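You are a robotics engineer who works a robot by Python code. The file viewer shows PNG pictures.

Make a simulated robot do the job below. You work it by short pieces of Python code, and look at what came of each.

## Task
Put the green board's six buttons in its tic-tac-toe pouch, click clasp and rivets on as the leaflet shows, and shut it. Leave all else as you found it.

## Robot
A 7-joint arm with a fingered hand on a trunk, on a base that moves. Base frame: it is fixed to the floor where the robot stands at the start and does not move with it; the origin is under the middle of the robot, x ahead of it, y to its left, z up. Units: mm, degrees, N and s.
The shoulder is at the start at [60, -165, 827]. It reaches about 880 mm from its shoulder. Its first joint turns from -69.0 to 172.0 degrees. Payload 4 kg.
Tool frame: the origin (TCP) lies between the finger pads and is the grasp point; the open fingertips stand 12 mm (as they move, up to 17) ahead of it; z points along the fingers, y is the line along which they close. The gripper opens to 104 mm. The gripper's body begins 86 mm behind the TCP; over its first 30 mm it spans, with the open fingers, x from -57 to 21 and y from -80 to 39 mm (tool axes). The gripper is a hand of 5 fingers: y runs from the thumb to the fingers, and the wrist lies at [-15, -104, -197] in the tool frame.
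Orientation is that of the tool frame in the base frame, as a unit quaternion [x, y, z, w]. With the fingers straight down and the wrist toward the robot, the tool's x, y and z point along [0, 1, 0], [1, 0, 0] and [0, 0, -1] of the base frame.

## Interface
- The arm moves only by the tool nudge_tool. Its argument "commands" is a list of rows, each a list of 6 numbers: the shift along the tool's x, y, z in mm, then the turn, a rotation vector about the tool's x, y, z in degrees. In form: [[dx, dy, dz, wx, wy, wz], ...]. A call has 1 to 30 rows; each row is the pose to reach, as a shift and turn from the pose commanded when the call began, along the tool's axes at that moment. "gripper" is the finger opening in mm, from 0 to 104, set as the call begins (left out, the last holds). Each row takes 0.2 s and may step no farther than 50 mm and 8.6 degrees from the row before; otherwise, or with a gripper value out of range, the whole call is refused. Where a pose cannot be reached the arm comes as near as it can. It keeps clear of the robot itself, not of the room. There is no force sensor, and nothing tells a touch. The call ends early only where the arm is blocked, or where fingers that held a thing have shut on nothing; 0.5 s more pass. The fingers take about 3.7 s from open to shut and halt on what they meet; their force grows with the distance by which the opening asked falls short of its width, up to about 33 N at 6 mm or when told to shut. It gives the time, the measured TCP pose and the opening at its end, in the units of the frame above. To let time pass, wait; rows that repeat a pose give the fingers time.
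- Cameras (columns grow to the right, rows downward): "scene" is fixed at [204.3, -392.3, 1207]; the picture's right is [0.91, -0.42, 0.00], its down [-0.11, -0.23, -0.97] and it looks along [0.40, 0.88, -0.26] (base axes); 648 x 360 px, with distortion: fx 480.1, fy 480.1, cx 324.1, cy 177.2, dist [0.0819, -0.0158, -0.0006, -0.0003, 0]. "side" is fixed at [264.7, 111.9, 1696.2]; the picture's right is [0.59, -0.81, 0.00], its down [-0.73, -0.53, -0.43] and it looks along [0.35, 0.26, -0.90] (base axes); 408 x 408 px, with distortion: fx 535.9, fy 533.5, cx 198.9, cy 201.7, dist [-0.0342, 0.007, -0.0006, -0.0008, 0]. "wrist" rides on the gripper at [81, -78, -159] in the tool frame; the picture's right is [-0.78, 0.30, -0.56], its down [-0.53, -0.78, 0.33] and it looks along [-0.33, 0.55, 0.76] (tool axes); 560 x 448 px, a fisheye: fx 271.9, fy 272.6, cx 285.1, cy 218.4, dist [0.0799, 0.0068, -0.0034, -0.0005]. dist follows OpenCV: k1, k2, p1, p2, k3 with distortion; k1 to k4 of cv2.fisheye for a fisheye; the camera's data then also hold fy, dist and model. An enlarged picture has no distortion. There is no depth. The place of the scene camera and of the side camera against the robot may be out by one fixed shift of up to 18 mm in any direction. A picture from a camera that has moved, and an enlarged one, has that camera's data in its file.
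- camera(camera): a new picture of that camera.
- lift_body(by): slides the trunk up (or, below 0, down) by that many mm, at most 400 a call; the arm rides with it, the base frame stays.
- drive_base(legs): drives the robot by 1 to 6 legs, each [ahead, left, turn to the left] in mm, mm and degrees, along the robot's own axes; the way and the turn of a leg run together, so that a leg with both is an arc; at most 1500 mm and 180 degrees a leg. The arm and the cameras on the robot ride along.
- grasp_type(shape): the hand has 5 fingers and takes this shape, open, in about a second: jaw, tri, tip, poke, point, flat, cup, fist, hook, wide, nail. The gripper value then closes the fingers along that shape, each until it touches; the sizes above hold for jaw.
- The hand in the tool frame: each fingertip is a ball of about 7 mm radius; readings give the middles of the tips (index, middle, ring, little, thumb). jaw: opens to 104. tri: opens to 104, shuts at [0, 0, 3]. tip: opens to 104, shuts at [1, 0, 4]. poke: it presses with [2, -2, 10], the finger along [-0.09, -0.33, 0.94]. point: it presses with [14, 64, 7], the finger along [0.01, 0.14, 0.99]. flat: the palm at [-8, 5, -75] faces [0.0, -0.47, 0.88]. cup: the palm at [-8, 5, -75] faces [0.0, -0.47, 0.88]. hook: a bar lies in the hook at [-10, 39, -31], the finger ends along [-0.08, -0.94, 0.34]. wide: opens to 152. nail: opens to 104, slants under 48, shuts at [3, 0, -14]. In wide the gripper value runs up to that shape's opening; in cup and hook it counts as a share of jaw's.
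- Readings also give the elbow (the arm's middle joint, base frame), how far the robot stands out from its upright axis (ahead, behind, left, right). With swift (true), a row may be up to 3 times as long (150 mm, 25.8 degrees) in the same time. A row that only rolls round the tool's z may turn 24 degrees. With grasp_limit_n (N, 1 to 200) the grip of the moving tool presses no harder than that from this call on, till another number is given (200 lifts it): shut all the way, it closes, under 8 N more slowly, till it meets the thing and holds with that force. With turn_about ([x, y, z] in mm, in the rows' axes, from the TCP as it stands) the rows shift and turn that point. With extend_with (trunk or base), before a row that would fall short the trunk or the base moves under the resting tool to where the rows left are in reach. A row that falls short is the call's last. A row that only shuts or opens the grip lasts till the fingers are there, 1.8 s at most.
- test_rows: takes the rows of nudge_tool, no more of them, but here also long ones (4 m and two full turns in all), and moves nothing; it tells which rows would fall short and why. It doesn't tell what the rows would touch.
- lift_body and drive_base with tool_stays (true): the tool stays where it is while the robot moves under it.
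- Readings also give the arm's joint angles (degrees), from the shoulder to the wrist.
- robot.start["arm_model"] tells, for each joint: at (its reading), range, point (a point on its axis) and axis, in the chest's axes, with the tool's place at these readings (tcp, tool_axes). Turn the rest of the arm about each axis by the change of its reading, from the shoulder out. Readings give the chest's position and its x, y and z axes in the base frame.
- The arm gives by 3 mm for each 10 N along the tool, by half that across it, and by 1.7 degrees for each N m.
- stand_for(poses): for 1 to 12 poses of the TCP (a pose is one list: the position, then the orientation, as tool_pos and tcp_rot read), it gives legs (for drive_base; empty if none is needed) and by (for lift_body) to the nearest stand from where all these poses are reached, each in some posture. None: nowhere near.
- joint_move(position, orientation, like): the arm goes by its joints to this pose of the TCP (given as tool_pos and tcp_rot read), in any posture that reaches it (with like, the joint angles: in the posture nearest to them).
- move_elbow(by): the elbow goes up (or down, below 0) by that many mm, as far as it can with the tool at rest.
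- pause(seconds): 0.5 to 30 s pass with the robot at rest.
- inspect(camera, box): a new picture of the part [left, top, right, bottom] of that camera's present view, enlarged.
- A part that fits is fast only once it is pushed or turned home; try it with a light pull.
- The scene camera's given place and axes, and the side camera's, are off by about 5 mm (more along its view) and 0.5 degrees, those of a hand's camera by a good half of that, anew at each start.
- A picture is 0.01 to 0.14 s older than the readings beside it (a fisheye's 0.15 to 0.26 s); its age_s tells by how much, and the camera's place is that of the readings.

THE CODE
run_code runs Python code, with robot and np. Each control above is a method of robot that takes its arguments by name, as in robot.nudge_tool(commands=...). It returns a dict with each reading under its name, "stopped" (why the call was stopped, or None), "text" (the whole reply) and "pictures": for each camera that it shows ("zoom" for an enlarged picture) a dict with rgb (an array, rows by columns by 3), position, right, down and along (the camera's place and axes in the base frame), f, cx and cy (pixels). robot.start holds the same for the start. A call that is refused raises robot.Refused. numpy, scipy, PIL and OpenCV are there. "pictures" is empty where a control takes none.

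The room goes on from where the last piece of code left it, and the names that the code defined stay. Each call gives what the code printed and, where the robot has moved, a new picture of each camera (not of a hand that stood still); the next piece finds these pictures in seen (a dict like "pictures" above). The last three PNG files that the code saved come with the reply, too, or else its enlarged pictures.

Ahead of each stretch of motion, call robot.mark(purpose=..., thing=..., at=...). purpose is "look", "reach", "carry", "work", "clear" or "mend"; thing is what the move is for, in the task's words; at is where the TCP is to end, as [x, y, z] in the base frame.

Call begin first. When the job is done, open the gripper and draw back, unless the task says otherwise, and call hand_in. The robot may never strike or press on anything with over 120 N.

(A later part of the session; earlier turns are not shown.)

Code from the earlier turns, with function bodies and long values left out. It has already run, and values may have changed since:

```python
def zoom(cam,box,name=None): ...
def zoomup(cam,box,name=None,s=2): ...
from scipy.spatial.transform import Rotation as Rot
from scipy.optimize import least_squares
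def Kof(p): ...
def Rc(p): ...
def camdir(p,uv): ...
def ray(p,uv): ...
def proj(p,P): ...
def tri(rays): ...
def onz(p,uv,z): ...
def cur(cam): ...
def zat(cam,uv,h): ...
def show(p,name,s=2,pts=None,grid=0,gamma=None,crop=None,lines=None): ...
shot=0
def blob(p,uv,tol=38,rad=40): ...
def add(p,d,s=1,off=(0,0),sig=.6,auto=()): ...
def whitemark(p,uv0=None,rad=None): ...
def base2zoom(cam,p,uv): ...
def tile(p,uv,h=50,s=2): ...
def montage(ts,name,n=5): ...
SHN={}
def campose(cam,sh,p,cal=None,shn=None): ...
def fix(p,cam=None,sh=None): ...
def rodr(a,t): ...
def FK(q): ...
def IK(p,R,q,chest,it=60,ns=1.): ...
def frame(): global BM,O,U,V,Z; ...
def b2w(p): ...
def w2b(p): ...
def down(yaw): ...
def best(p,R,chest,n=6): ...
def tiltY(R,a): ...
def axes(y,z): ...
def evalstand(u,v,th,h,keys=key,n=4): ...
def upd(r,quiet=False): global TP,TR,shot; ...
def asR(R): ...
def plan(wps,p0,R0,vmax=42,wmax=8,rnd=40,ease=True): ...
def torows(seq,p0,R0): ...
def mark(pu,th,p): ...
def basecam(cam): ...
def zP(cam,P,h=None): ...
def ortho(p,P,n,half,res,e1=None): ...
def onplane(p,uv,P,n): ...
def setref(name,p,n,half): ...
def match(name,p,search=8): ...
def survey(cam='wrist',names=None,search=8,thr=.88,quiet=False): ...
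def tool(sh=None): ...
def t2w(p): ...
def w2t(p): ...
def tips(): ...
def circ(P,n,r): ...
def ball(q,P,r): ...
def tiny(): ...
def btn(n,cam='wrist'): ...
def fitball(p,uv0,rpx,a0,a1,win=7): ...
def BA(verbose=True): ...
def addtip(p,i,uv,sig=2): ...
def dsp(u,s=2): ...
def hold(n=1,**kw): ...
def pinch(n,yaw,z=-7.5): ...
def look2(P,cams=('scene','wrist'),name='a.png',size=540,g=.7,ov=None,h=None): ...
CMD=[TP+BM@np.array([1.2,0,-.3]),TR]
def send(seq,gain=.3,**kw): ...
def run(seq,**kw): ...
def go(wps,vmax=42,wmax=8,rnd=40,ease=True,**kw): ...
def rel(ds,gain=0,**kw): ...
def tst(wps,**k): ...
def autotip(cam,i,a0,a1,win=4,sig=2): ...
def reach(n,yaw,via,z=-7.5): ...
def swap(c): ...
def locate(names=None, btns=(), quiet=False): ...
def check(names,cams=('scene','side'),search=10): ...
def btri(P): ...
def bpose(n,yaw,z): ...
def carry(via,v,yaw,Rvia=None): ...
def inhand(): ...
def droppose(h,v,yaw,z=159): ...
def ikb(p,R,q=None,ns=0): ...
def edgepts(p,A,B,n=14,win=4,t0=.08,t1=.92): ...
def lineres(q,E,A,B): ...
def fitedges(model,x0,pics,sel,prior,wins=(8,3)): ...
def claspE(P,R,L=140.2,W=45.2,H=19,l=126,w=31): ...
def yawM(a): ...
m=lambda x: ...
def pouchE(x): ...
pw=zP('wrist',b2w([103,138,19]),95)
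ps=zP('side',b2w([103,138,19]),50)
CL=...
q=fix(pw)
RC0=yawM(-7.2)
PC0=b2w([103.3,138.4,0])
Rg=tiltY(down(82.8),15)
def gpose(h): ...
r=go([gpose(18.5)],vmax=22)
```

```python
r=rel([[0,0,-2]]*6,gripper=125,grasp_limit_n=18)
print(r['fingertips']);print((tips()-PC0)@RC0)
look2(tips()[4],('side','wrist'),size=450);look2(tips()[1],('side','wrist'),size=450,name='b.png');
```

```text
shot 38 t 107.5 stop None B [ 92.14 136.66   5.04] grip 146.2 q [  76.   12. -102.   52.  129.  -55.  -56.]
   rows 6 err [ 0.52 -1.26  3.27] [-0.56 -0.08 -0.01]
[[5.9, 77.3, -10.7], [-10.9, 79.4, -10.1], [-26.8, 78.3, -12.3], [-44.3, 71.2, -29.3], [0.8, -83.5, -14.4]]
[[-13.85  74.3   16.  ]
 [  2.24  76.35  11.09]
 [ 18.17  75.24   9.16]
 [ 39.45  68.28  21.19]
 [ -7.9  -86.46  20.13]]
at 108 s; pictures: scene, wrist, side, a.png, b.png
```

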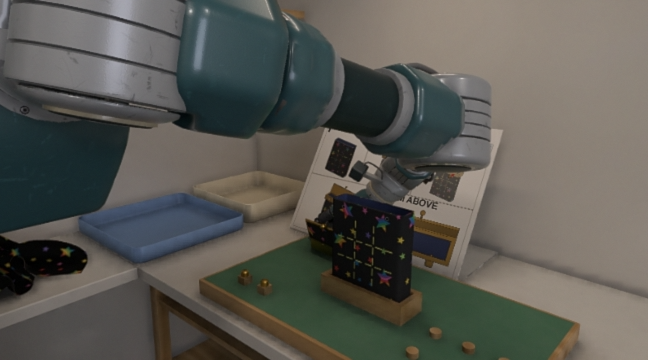

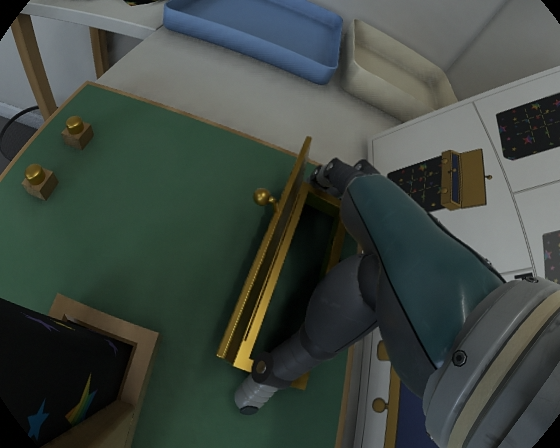

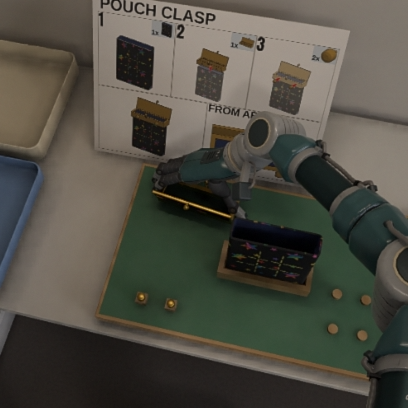

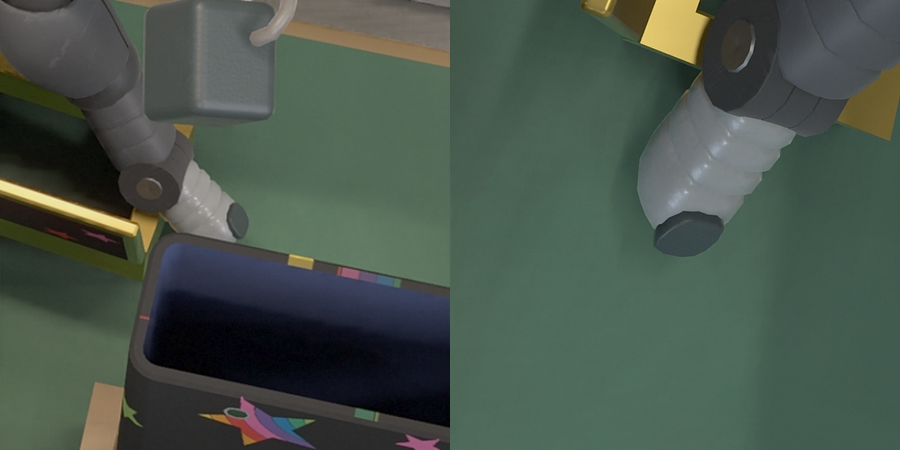

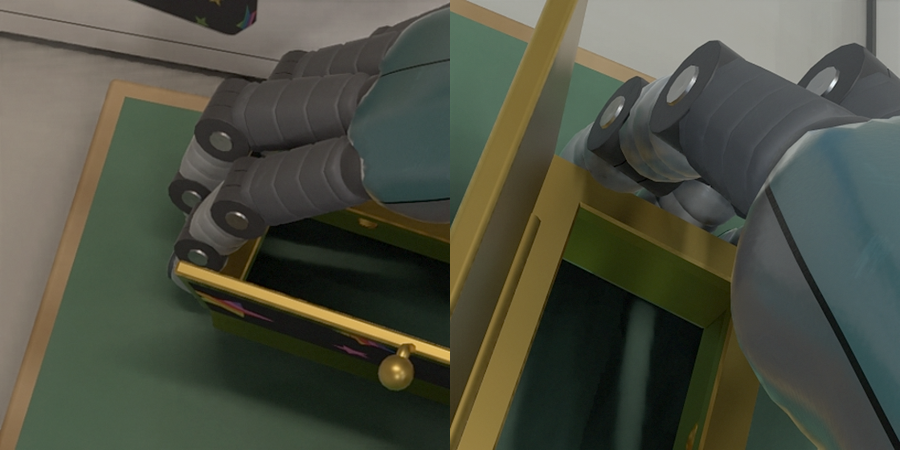

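```python
DIM=[140.6,45.2,19,126.2,30.6]
def inhandE(x):
    a,R=tool();return claspE(a+R.apply(x[:3]),(R*Rot.from_rotvec(np.radians(x[3:6]))).as_matrix()@RH0,*DIM)
RH0=Rg.T@RC0
def claspfit(x0,wins=(8,4,2.5),name='a.png',sel=['tB','t+','t-','iF','i+','iB','tF','i-']):
    pw=zat('wrist',(275,290),112);pw['shot']=shot
    x=fitedges(inhandE,x0,{'wrist':pw},{'wrist':sel},[5,5,5,4,4,4],wins);print('in hand',x)
    q=fix(pw);show(pw,name,1.5,gamma=.6,lines=[proj(q,np.array(e)) for k,e in inhandE(x).items() if k[0] in'ti']);return x
XH0=claspfit(np.r_[w2t(PC0),0,0,0],name='b.png')
mark('carry','clasp',b2w([0,0,150]))
r=rel([[0,0,4],[0,0,8],[0,0,12],[0,0,15]]);print(r['fingertips'])
XH=claspfit(XH0)
look2(b2w([90,205,20]),('scene',),size=450,name='c.png');
```

```text
edge res [('wr', 'tB', 0.09), ('wr', 't+', -0.12), ('wr', 't-', -0.09), ('wr', 'iF', -0.09), ('wr', 'i+', 0.07), ('wr', 'iB', -0.13), ('wr', 'tF', 0.16)]
in hand [-11.58   4.9    4.04  -3.62   0.32  -1.43]
shot 39 t 108.8 stop None B [ 91.82 138.43  15.54] grip 143.9 q [  76.   13. -102.   54.  129.  -55.  -55.]
   rows 4 err [ 0.2   0.51 -1.23] [ 0.16 -0.04 -0.11]
[[6.0, 75.1, -9.7], [-10.7, 78.9, -10.4], [-26.9, 76.2, -10.7], [-44.4, 70.5, -29.7], [0.1, -76.7, -10.2]]
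   edge res [('wr', 'tB', 0.04), ('wr', 't+', 0.01), ('wr', 't-', 0.03), ('wr', 'i+', 0.09), ('wr', 'iB', -0.06)]
in hand [-18.51   6.08   8.   -11.88 -18.97  -3.78]
at 109 s; pictures: scene, wrist, side, b.png, a.png, c.png
```

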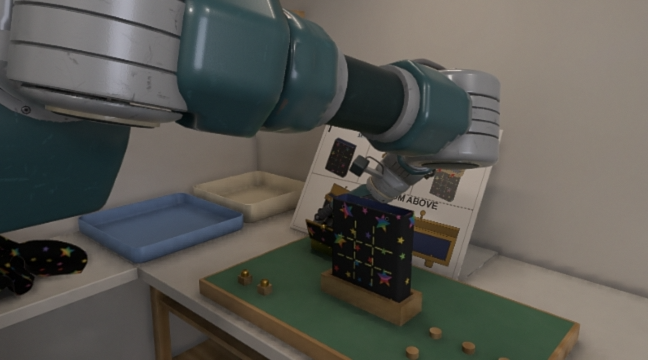

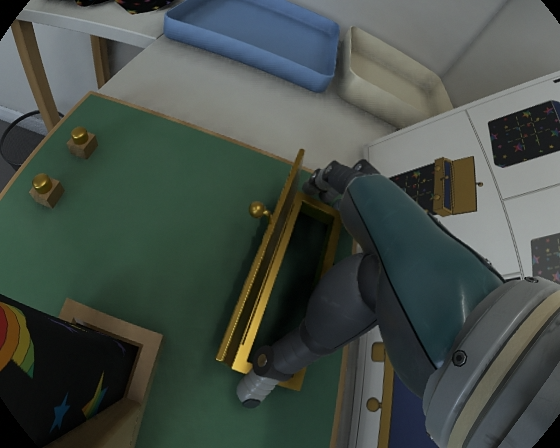

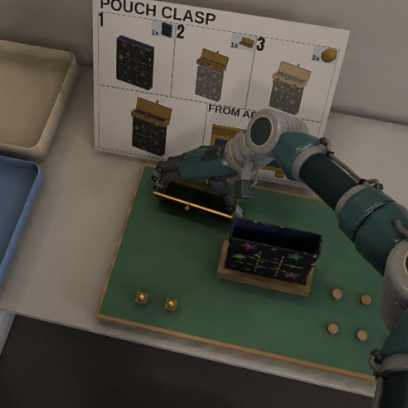

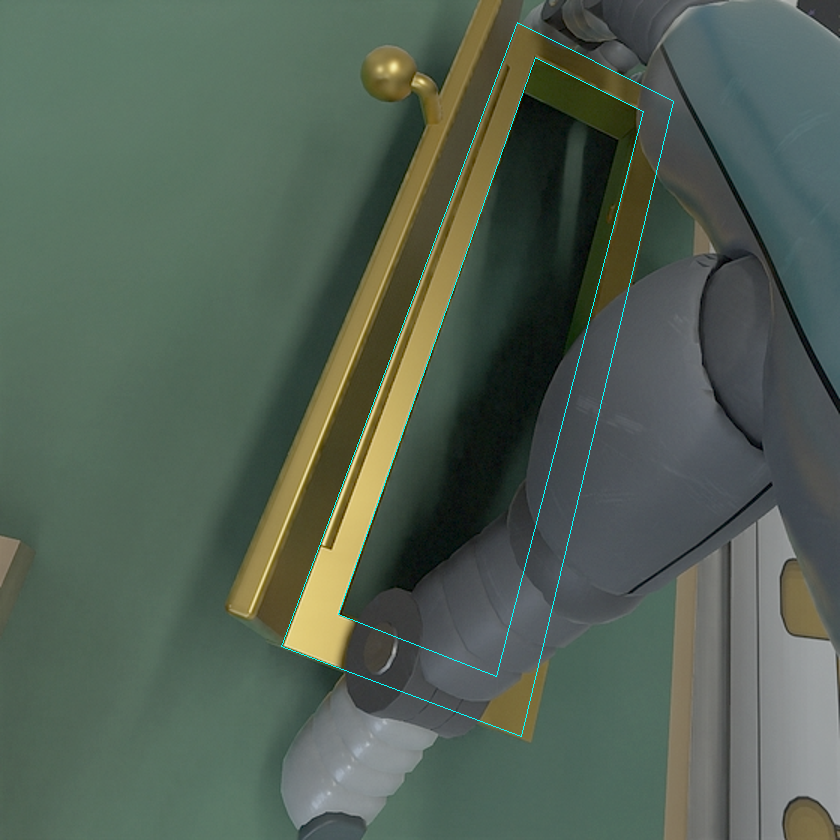

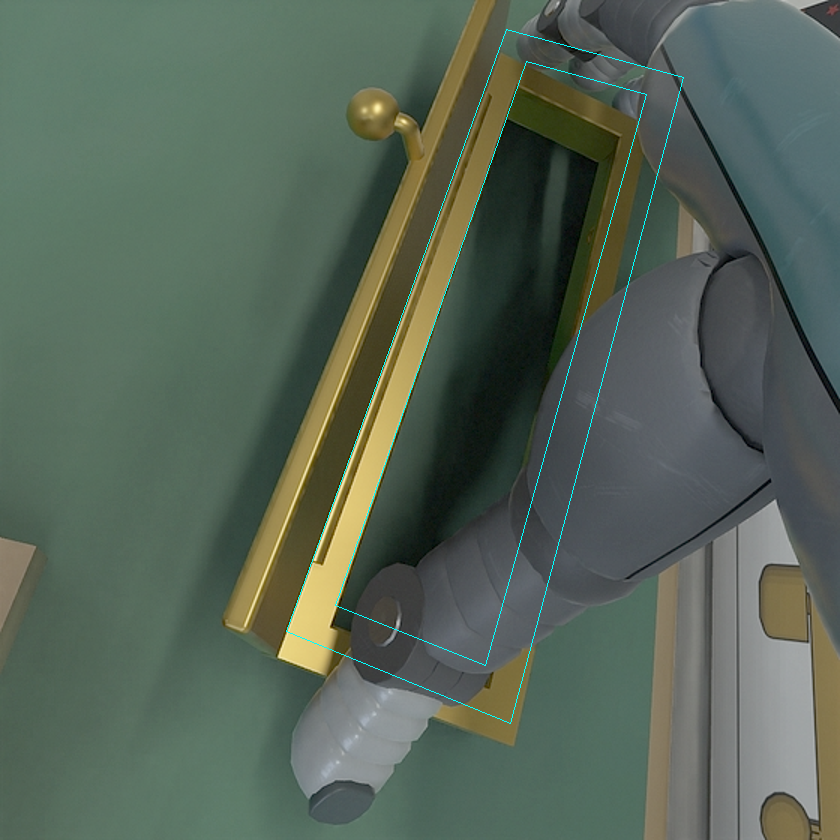

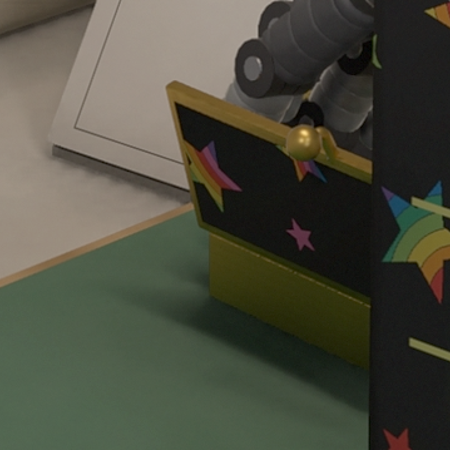

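```python
mark('mend','clasp',b2w([106,163,115]))
hold(1,gripper=152)
w=[(CMD[0]+[0,0,92],CMD[1],25),(b2w([100,163,118]),down(-7.2))]
seq=plan(w,*CMD)
for p,R in seq: print(w2b(p+R.apply([0,-84,-16])),w2b(p+R.apply([-11,83,-13])),w2b(p+R.apply([86,-86,-170])),w2b(p+R.apply([-45,77,-36])))
tst(w);tiny()
```

```text
shot 40 t 109.5 stop None B [ 91.88 138.3   15.34] grip 151.5 q [  76.   13. -102.   54.  129.  -55.  -55.]
[85.25 54.09 46.42] [115.85 218.55  40.33] [ 42.11  57.86 217.42] [153.59 207.78  53.77]
[85.25 54.09 74.47] [115.85 218.55  68.38] [ 42.11  57.86 245.47] [153.59 207.78  81.82]
[ 85.77  55.63 114.42] [116.36 220.09 108.32] [ 42.62  59.4  285.41] [154.11 209.32 121.76]
[ 76.89  59.65 122.39] [126.1  219.43 114.12] [ 32.38  71.28 292.68] [162.2  204.68 128.26]
[ 66.45  64.01 125.61] [136.23 215.81 115.26] [ 21.49  84.75 294.92] [169.89 196.76 130.25]
[ 56.56  70.01 128.43] [145.73 211.16 116.47] [ 12.38  99.82 296.58] [176.41 188.19 132.35]
[ 47.43  77.57 130.76] [154.44 205.62 117.71] [  5.21 116.25 297.61] [181.63 179.17 134.5 ]
[ 39.22  86.56 132.55] [162.22 199.27 118.93] [  0.12 133.76 297.95] [185.48 169.84 136.63]
[ 32.06  96.83 133.73] [168.92 192.24 120.09] [ -2.81 152.03 297.6 ] [187.89 160.38 138.7 ]
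[ 26.07 108.13 134.44] [174.4  184.58 121.31] [ -3.54 170.69 296.7 ] [188.78 150.9  140.8 ]
[ 21.34 120.23 134.87] [178.56 176.39 122.77] [ -2.07 189.35 295.47] [188.15 141.53 143.1 ]
[ 17.96 132.94 135.03] [181.33 167.86 124.48] [  1.58 207.73 293.95] [186.   132.46 145.59]
[ 16.02 146.08 134.94] [182.68 159.18 126.42] [  7.36 225.54 292.19] [182.38 123.89 148.23]
[ 15.55 159.45 134.6 ] [182.59 150.52 128.56] [ 15.18 242.5  290.22] [177.38 116.02 151.  ]
[ 16.11 168.85 134.22] [181.68 144.59 130.17] [ 21.81 253.72 288.76] [173.11 111.03 152.99]
[ 16.66 173.53 134.  ] [180.97 141.68 131.  ] [ 25.46 259.1  288.  ] [170.75 108.7  154.  ]
16 every row is in reach
at 110 s; pictures: scene, wrist, side, t.png
```

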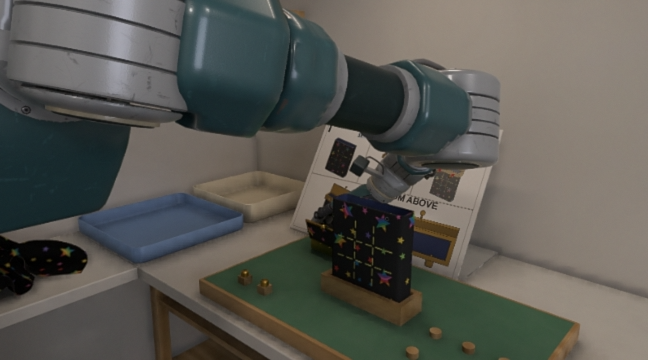

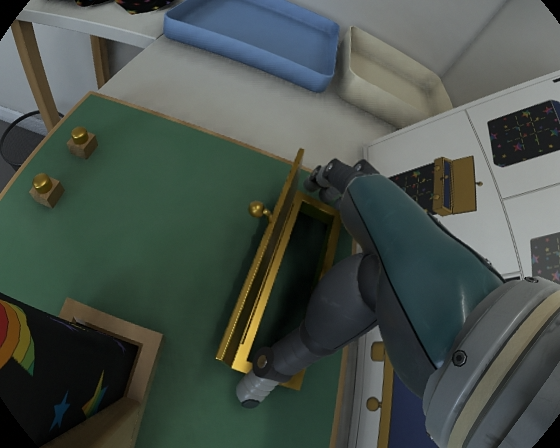

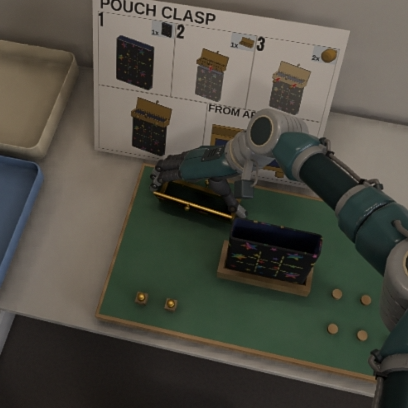

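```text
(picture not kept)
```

```python
ok=tst(w+[(b2w([110,163,13]),down(-7.2),1),(b2w([110,163,200]),down(20)),(b2w([0,-25,205]),down(179.9),10),(b2w([0,-25,155]),down(179.9))])
ok2=tst(w+[(b2w([110,163,13]),down(-7.2),1),(b2w([110,163,200]),down(20)),(b2w([-19,-25,205]),down(179.9),10),(b2w([-19,-25,155]),down(179.9))])
if ok and ok2:
    go(w)
    r=upd(robot.grasp_type(shape='tri'));r=hold(1,gripper=56);print(r['fingertips'])
    look2(t2w([0,0,-35]),('scene','wrist','side'),size=500,h={'scene':50,'side':60,'wrist':110});
```

```text
43 every row is in reach

43 every row is in reach

shot 41 t 113.2 stop None B [ 99.31 161.67 118.04] grip 151.5 q [ 102.    5. -118.   90.   61.  -67.  105.]
   rows 16 err [-0.69 -1.33  0.04] [ 0.13 -0.46 -0.19]
shot 42 t 114.1 stop None B [ 99.07 161.88 118.04] grip 96.2 q [ 102.    5. -118.   90.   61.  -67.  105.]
shot 43 t 115.8 stop None B [ 99.17 161.84 118.04] grip 54.5 q [ 102.    5. -118.   90.   61.  -67.  105.]
[[8.9, 35.6, 4.4], [-8.5, 33.6, 4.2], [-24.6, -6.8, -55.3], [-35.6, -8.5, -62.3], [-0.3, -35.0, 3.0]]
at 116 s; pictures: scene, wrist, side, a.png
```

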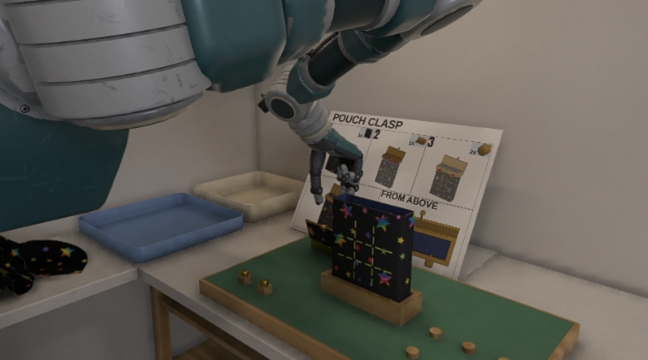

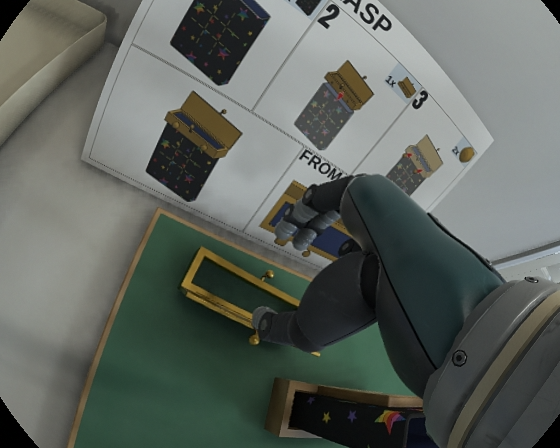

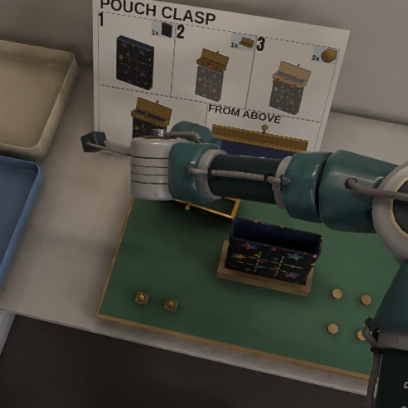

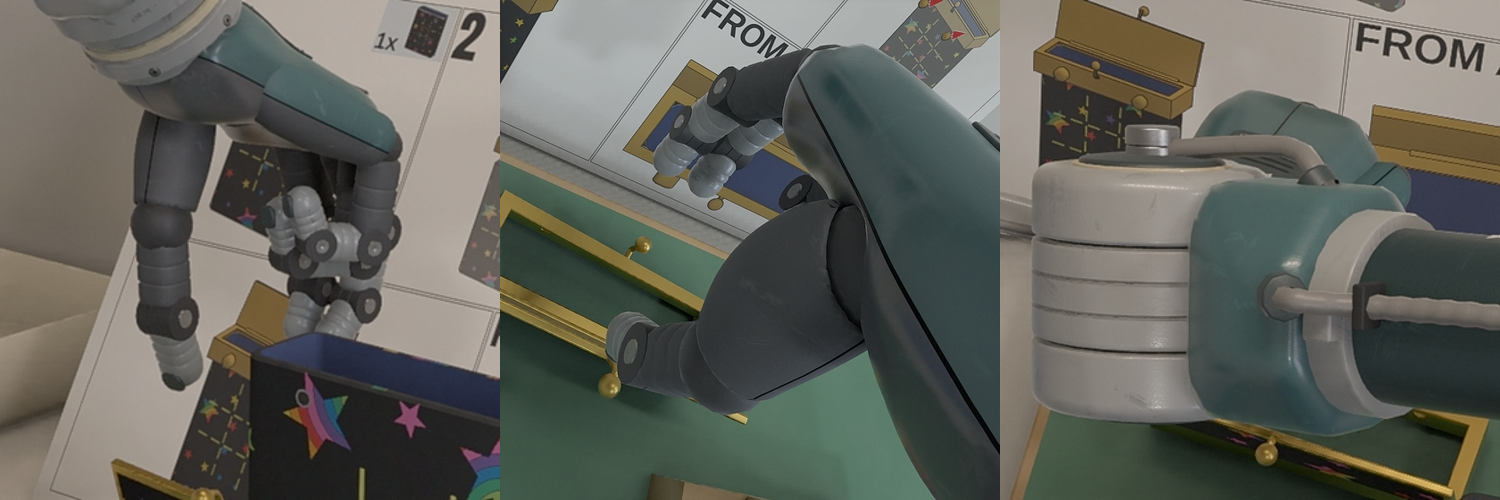

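```python
survey(quiet=True);BA()
ps=zP('scene',t2w([0,0,-35]),50);q=fix(ps);X=TR.apply([1,0,0]);s=500/360
for nm,u,x in[('tip',(179,368),0),('IP',(168,318),0),('MCP',(162,222),0),('MCPin',(193,222),0),('then',(213,160),0),('thenout',(135,160),0),('litPIP',(378,240),-43),('litDIP',(320,248),-43),('ringPIP',(372,260),-32),('midDIP',(368,305),-15)]:
    print(nm,w2t(onplane(q,dsp(u,s)+[144,0],t2w([x,0,0]),X)))
pw=zP('wrist',b2w([103,150,25]),75)
CL=fitedges(m,[103.3,138.4,-7.2,140.6,45.2,19,126.2,30.6,0],{'wrist':pw},{'wrist':['tF','t+','iF','i+']},[3,3,2,.01,.01,.01,.01,.01,.01],(9,5,2.5));print(CL)
q=fix(pw);show(pw,'a.png',2,gamma=.6,lines=[proj(q,np.array(e)) for k,e in m(CL).items() if k[0] in'ti']);
p2=zP('scene',b2w([90,190,30]));q2=fix(p2);show(p2,'b.png',1.5,gamma=.6,lines=[proj(q2,np.array(e)) for k,e in m(CL).items() if k in('vB+','bB','tB')]);
```

```text
rms 0.64 [(3.1, 'cA', 'wrist', 0), (2.4, 'T:4_10', 'side', 10), (2.1, 'T:0_14', 'side', 14)]
wrist [ 0.98  3.63  0.95 -0.09  0.14 -0.11] sd [0.26 0.24 0.34] O [556.08 202.13 827.29] shn [-0.35 -0.1   0.42 -0.   -0.02  0.01]
tip [  0.01 -35.21   3.52]
IP [  0.   -40.56 -16.91]
MCP [ -0.   -43.44 -53.82]
MCPin [ -0.   -28.65 -51.31]
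then [ -0.01 -19.12 -73.17]
thenout [ -0.   -55.96 -78.76]
litPIP [-43.01  24.09 -44.27]
litDIP [-43.01  -5.34 -46.44]
ringPIP [-32.01  32.27 -32.77]
midDIP [-15.01  47.76  -8.22]
   edge res [('wr', 'tF', -0.01), ('wr', 't+', 0.14), ('wr', 'iF', -0.09), ('wr', 'i+', -0.15)]
[102.19 136.98  -6.61 140.6   45.2   19.   126.2   30.6   -0.  ]
at 116 s; pictures: a.png, b.png
```

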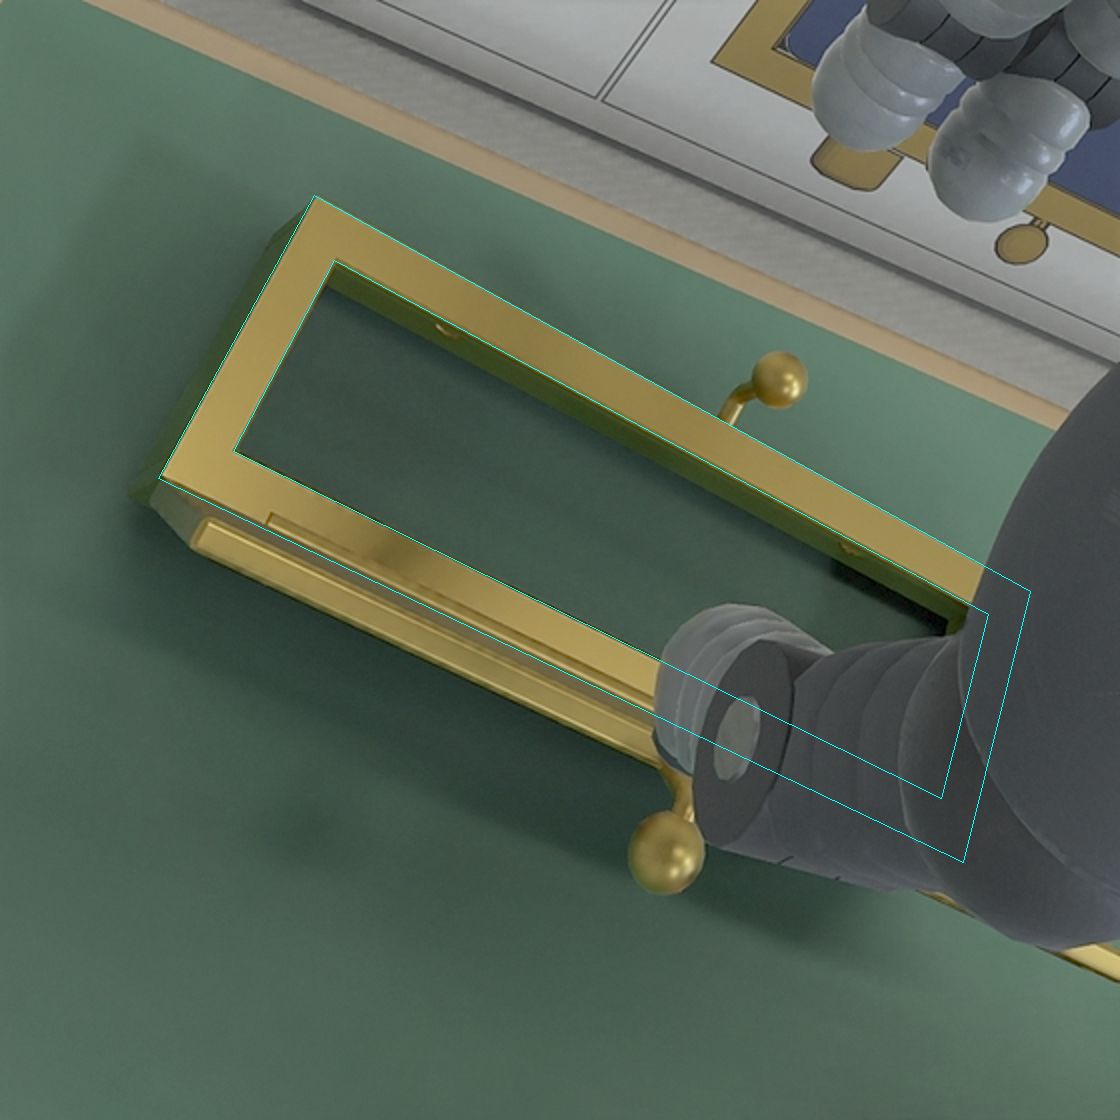

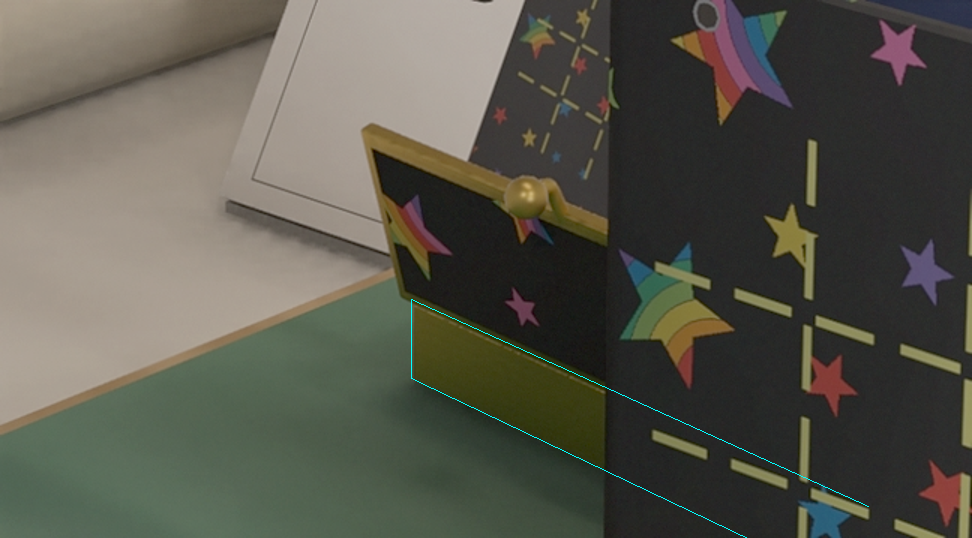

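```python
RC0=yawM(CL[2]);PC0=b2w([CL[0],CL[1],0])
Rg=down(CL[2])@Rot.from_rotvec([np.radians(-5.5),0,0]).as_matrix();print(Rg.T@RC0)
def gpose(a,h): return PC0+RC0@[a,27,h]-Rg@[0,0,3.5],Rg
w=[(gpose(-11,85)[0],Rg,15),(gpose(-8,50)[0],Rg,15),gpose(-2,11.5)]
mark('reach','clasp',w[-1][0]);tst(w);r=go(w,vmax=14,gripper=70)
print((tips()-PC0)@RC0)
look2(t2w([0,-10,-15]),('scene','wrist'),size=550,h={'scene':35,'wrist':90});
```

```text
[[ 0.   1.   0. ]
 [ 1.   0.   0.1]
 [ 0.1  0.  -1. ]]
5 every row is in reach

shot 44 t 118.2 stop None B [101.45 164.59  15.81] grip 67.1 q [  83.    5. -116.   84.   39.  -70.  108.]
   rows 10 err [-1.53  0.52  0.83] [0.03 0.09 0.01]
[[ 37.81  36.35  15.35]
 [ 38.36  18.55  15.9 ]
 [-16.37   2.93  70.88]
 [-18.25  -8.28  77.02]
 [-45.63  26.84   8.65]]
at 118 s; pictures: scene, wrist, side, a.png
```

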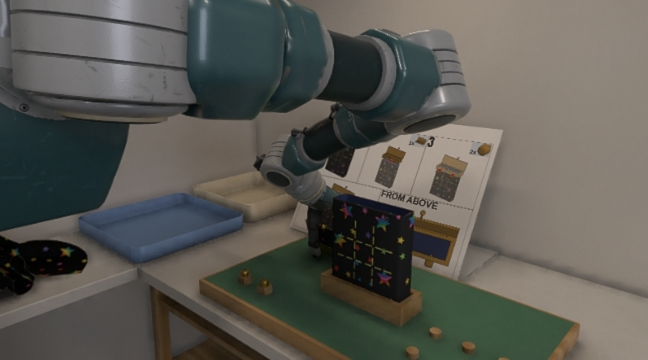

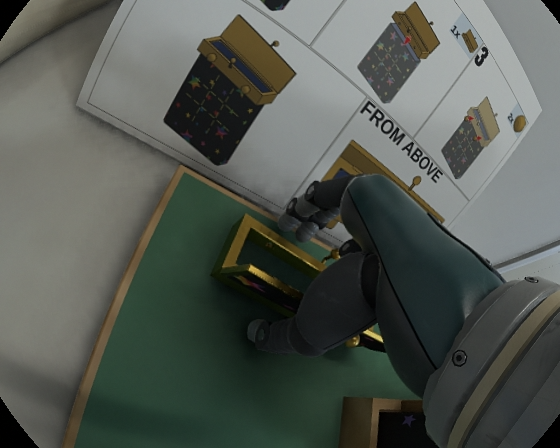

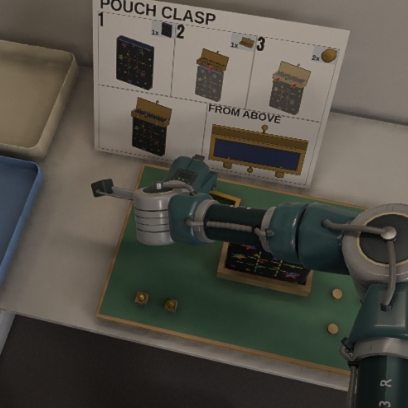

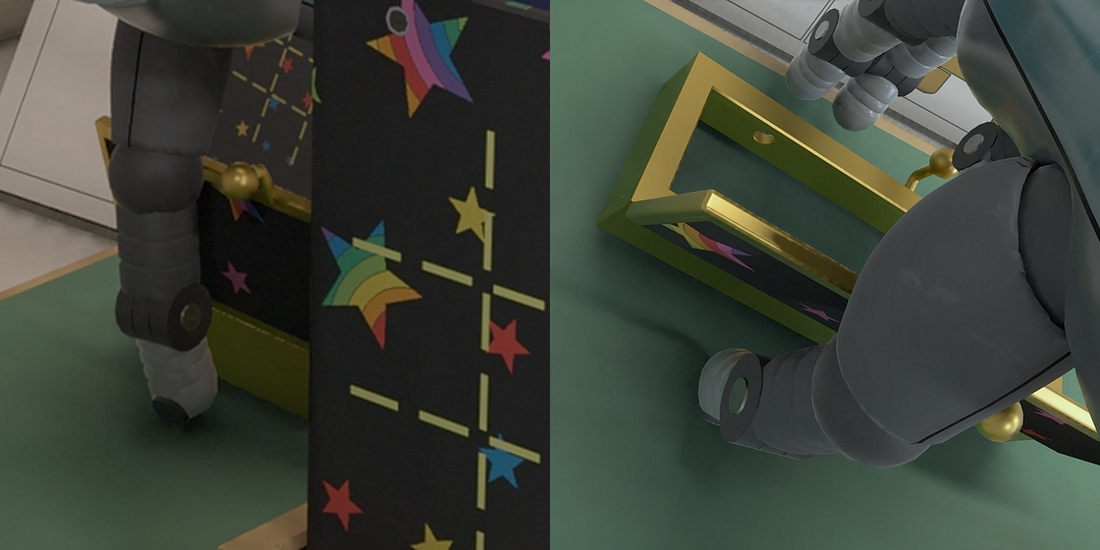

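```python
d=RC0[:,0]@BM
r=rel([d*1,d*2]+[d*3.2+[0,0,-.4]]*6,gripper=36,grasp_limit_n=25);print(r['fingertips']);print((tips()-PC0)@RC0)
RH0=TR.as_matrix().T@RC0;XG=np.r_[w2t(PC0),0,0,0]
ov=lambda q:[proj(q,np.array(e)) for k,e in inhandE(XG).items() if k in('tF','t+','iF','i+','b+','bB','vB+')]
look2(t2w([0,-10,-15]),('scene','wrist'),size=550,h={'scene':35,'wrist':90},ov=ov);
if 40<r['grip_width']<50:
    mark('carry','clasp',b2w([0,-27,157]))
    r=rel([[0,0,4],[0,0,10],[0,0,18],[0,0,25]],gain=.3);print(r['fingertips'])
    look2(t2w([0,-10,-15]),('scene','wrist'),size=550,h={'scene':35,'wrist':90},ov=ov,name='b.png');
```

```text
shot 45 t 120.2 stop None B [107.48 163.17  16.21] grip 38.6 q [  83.    5. -116.   84.   39.  -69.  108.]
   rows 8 err [ 1.78 -0.68  1.38] [0.02 0.06 0.  ]
[[8.8, 26.0, 3.2], [-9.7, 25.9, 4.1], [-25.4, -7.1, -64.2], [-36.3, -7.1, -69.2], [-0.3, -29.1, 3.0]]
[[ 28.42  35.43  15.48]
 [ 28.41  16.93  14.57]
 [-10.88   1.21  79.45]
 [-11.35  -9.69  84.42]
 [-26.45  26.33  10.48]]
at 120 s; pictures: scene, wrist, side, a.png
```

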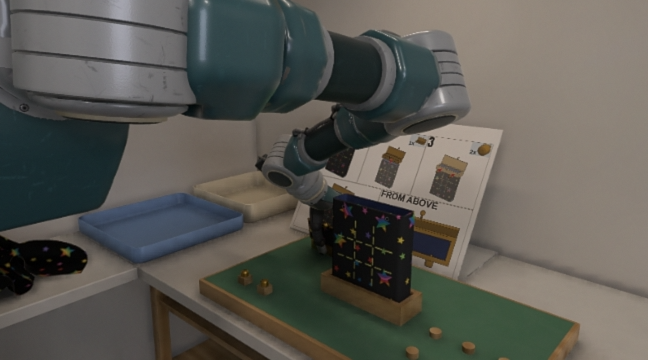

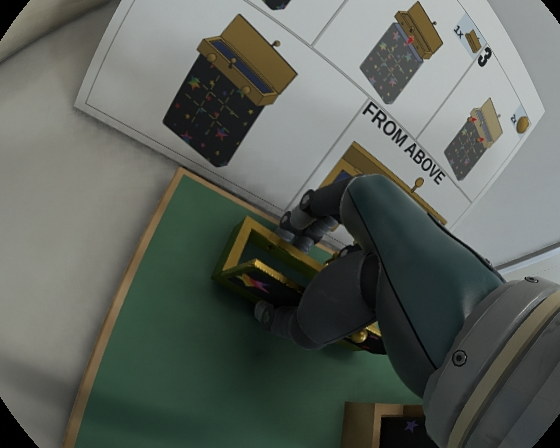

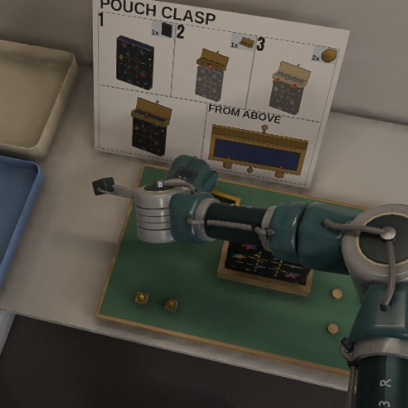

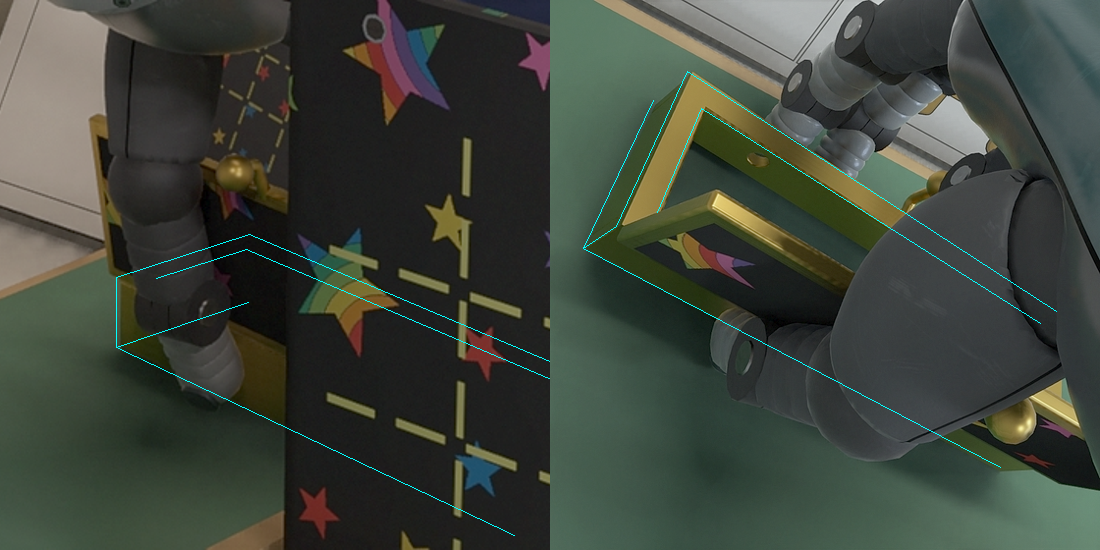

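```python
mark('carry','clasp',b2w([0,-27,157]))
r=rel([[0,0,4],[0,0,10],[0,0,18],[0,0,25]],gain=.3);print(r['fingertips'])
look2(t2w([0,-10,-15]),('scene','wrist'),size=550,h={'scene':35,'wrist':90},ov=ov,name='b.png');
```

```text
shot 46 t 121.5 stop None B [104.69 164.27  38.31] grip 37.0 q [  85.    6. -114.   86.   41.  -71.  106.]
   rows 4 err [-1.01  0.42 -1.52] [0.02 0.06 0.  ]
[[8.8, 26.0, 3.2], [-7.9, 25.7, 5.2], [-24.3, -4.3, -65.5], [-37.3, -4.8, -71.9], [-0.3, -29.1, 3.0]]
at 121 s; pictures: scene, wrist, side, b.png
```

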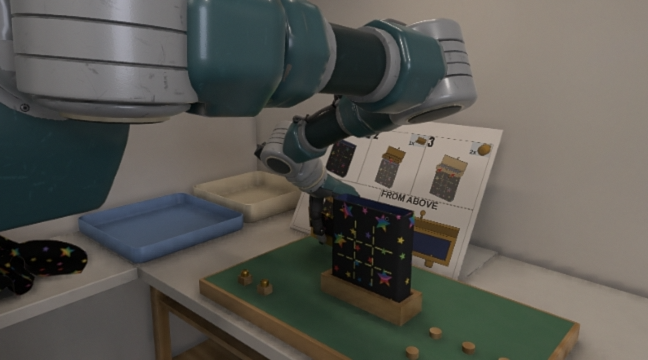

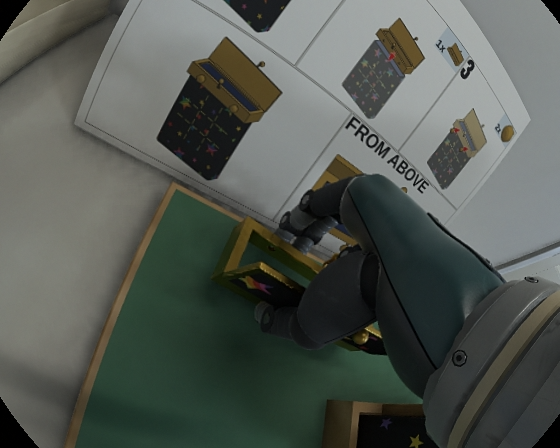

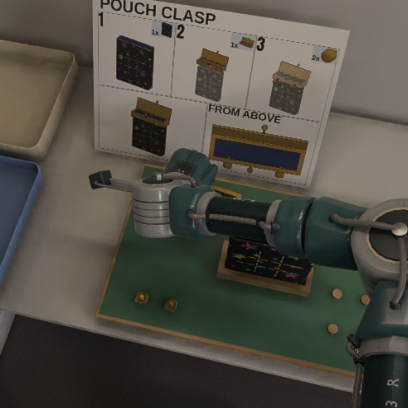

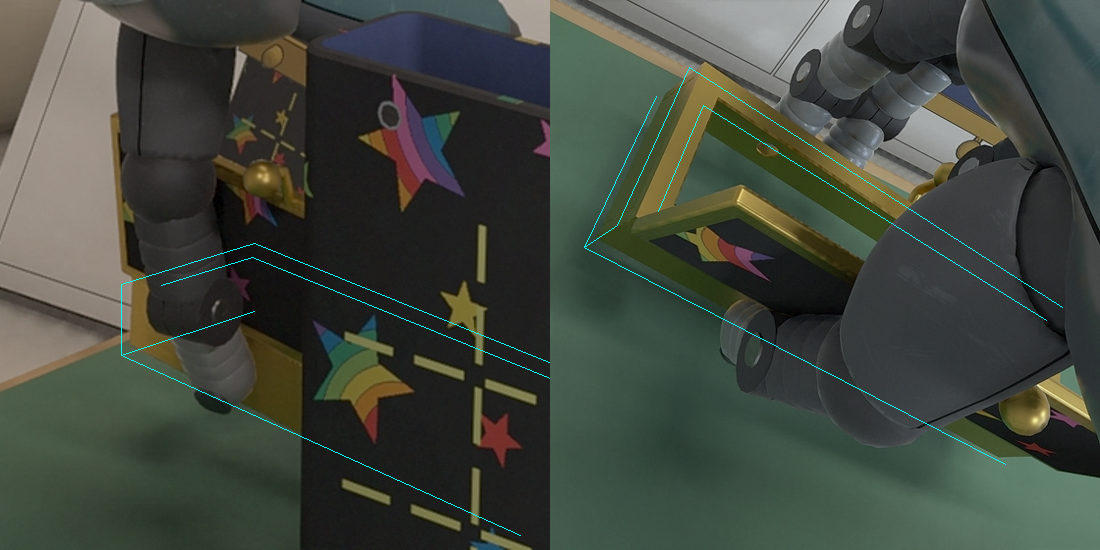

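```python
w1=zat('wrist',(252,262),52);w1['shot']=shot;w2=zat('wrist',(358,328),46);w2['shot']=shot
show(w1,'a.png',2,gamma=.5);show(w2,'b.png',2,gamma=.5);
```

```text
at 121 s; pictures: a.png, b.png
```

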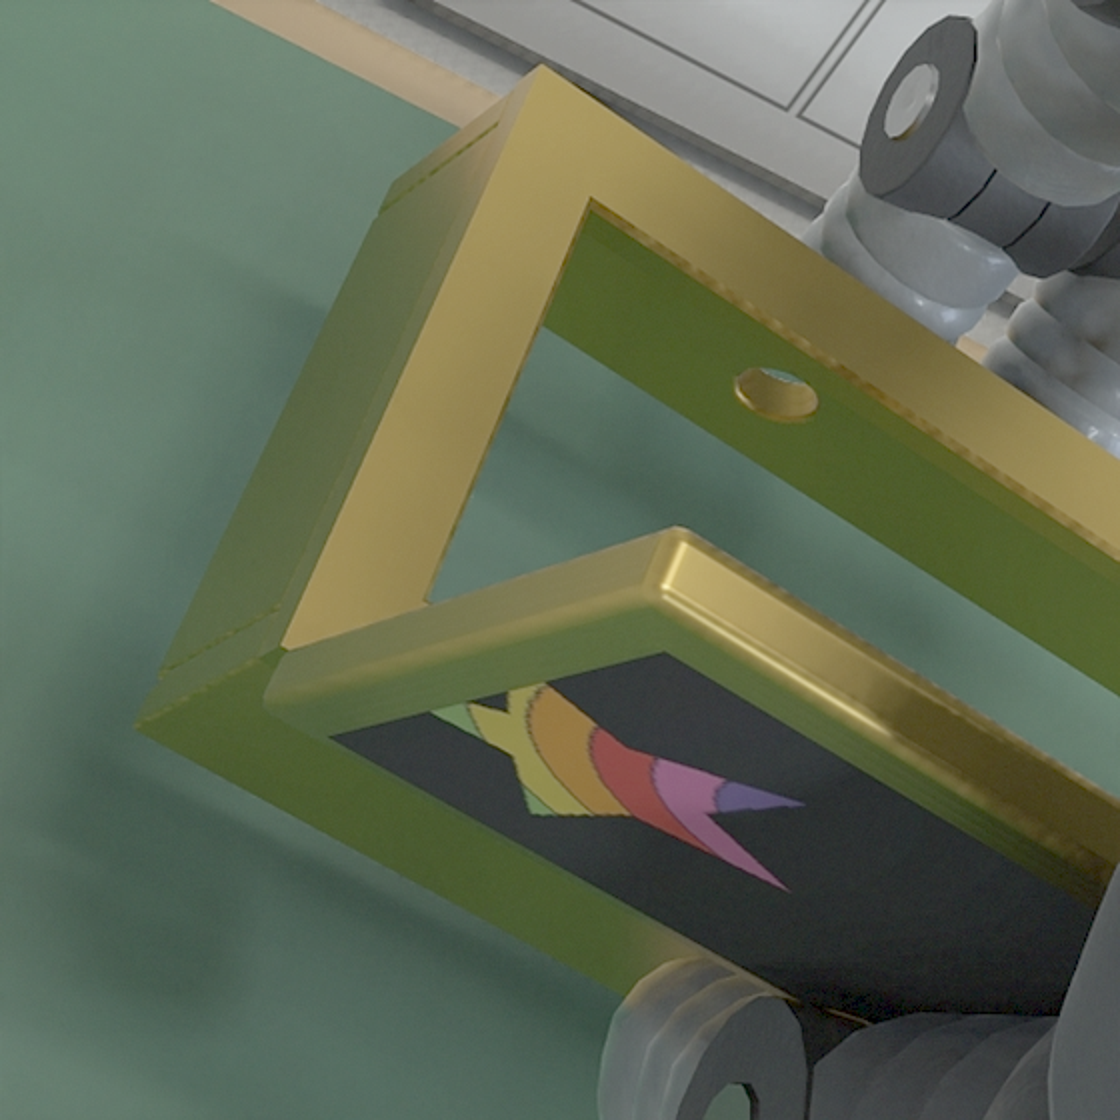

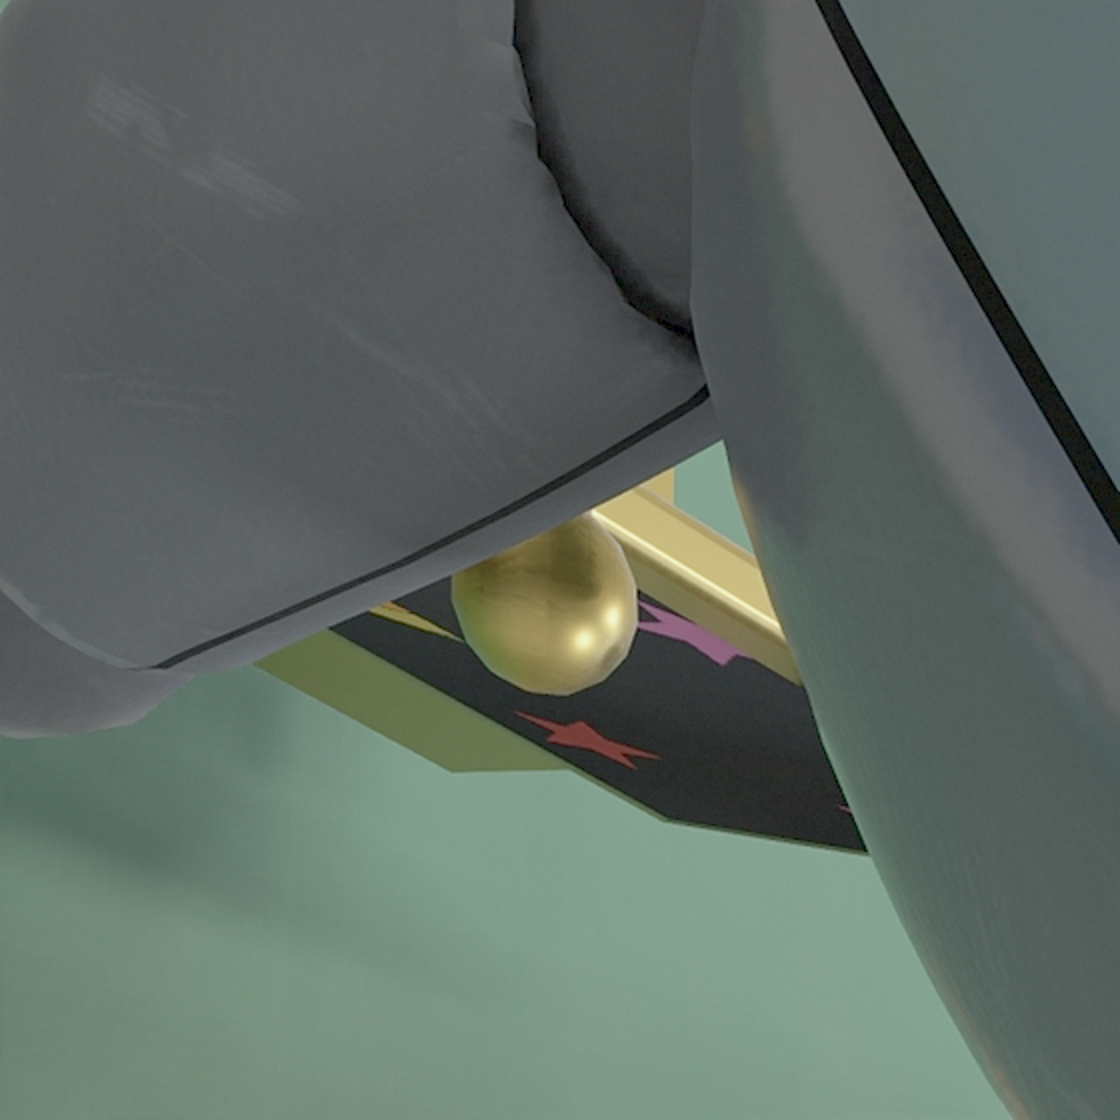

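```python
def cpose(x):
    a,R=tool();return a+R.apply(x[:3]),(R*Rot.from_rotvec(np.radians(x[3:6]))).as_matrix()@RH0
L_,W_,H_=70.3,22.6,19
CP={'tF+':(W_,L_,H_),'bF+':(W_,L_,0),'bB+':(-W_,L_,0),'tB+':(-W_,L_,H_),'iF+':(15.3,63.1,H_),'bB-':(-W_,-L_,0),'tF-':(W_,-L_,H_),'bF-':(W_,-L_,0),'tB-':(-W_,-L_,H_),'iF-':(15.3,-63.1,H_),'iB-':(-15.3,-63.1,H_),'iB+':(-15.3,63.1,H_)}
def fitpts(x0,obs):
    def f(x):
        P,R=cpose(x);r=[]
        for p,k,uv in obs:
            q=fix(p);Q=P+R@np.array(CP[k]);r+=list((proj(q,Q)[0]-uv))
        return np.array(r)
    s=least_squares(f,x0);print('   pts res',s.fun.round(1));return s.x
XH=fitpts(XG,[(w1,k,dsp(u)) for k,u in {'tF+':(543,64),'bF+':(390,186),'bB+':(136,726),'tB+':(281,646),'iF+':(591,197)}.items()]+[(w2,'bB-',dsp((453,772)))]);print(XG,XH)
P,R=cpose(XH);print('hole',(onplane(fix(w1),dsp((776,395)),P+R@[19,0,0],R[:,0])-P)@R,[(onplane(fix(w1),dsp(u),P+R@[19,0,0],R[:,0])-P)@R for u in((735,385),(818,405))],'wall',(onplane(fix(w1),dsp((800,480)),P,R[:,2])-P)@R)
print('tips in clasp',(tips()[[0,1,4]]-P)@R)
def toolfor(x,P,R):
    Rt=R@(Rot.from_rotvec(np.radians(x[3:6])).as_matrix()@RH0).T;return P-Rt@x[:3],Rt
pe,Re=toolfor(XH,b2w([0,0,168]),yawM(180));print(w2b(pe))
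def spin(R,a): return Rot.from_euler('z',a,degrees=True).as_matrix()@R
w=[(b2w([98,150,215]),spin(Re,-115),70),(pe+BM@[10,25,30],spin(Re,-25),30),(pe,Re)]
seq=plan(w,*CMD)
for p,R in seq[::2]:
    Pc=p+R.apply(XH[:3]);Rk=(R*Rot.from_rotvec(np.radians(XH[3:6]))).as_matrix()@RH0;print(w2b(Pc+Rk@CP['bB-']).round(),w2b(Pc+Rk@CP['bF-']).round(),w2b(Pc+Rk@CP['bB+']).round(),w2b(p+R.apply([-15,-71,-153])).round())
tst(w);tiny()
```

```text
pts res [-4.3  0.5  2.1 -6.1  1.7  1.1  2.  -0.9 -1.9  4.   0.1  1.3]
[-26.63  -3.76  15.92   0.     0.     0.  ] [-27.86  -1.47  17.53   1.68   2.74   0.12]
hole [19.   39.71  8.06] [array([19.  , 42.27,  6.31]), array([19.  , 37.12,  9.86])] wall [19.57 31.39  0.  ]
tips in clasp [[ 25.61  37.37  15.85]
 [ 25.51  20.59  14.62]
 [-29.12  28.14   9.68]]
[  0.61 -28.66 184.23]
[76. 67. 25.] [121.  64.  24.] [ 86. 207.  32.] [ 19. 154. 191.]
[98. 61. 56.] [142.  68.  55.] [ 75. 199.  62.] [ 20. 133. 220.]
[124.  60.  92.] [165.  79.  92.] [ 65. 187.  96.] [ 28. 110. 255.]
[148.  66. 128.] [182.  95. 128.] [ 57. 173. 131.] [ 40.  90. 290.]
[166.  74. 164.] [191. 111. 164.] [ 49. 153. 165.] [ 54.  68. 324.]
[172.  76. 188.] [187. 119. 188.] [ 39. 121. 188.] [ 64.  41. 348.]
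[170.  78. 197.] [173. 123. 197.] [ 30.  86. 197.] [ 76.  16. 357.]
[161.  81. 198.] [151. 125. 198.] [ 23.  51. 198.] [ 86.  -4. 358.]
[143.  84. 198.] [122. 124. 198.] [ 19.  19. 198.] [ 94. -18. 358.]
[119.  85. 198.] [ 88. 118. 198.] [ 16. -11. 198.] [ 99. -26. 358.]
[ 88.  83. 197.] [ 50. 106. 197.] [ 15. -38. 197.] [ 99. -30. 357.]
[ 56.  77. 187.] [ 12.  89. 187.] [ 17. -58. 187.] [ 95. -29. 347.]
[ 28.  72. 171.] [-17.  74. 171.] [ 22. -69. 171.] [ 91. -22. 331.]
26 would fall short: row 25, 26 (row 25: joint 3, 7 at its end (1 is at the shoulder); short by 3.0 mm and 52.0 degrees; another posture of the arm reaches the last pose; with extend_with the robot looks for a place from which the rows are in reach)
at 121 s; pictures: scene, wrist, side, t.png
```

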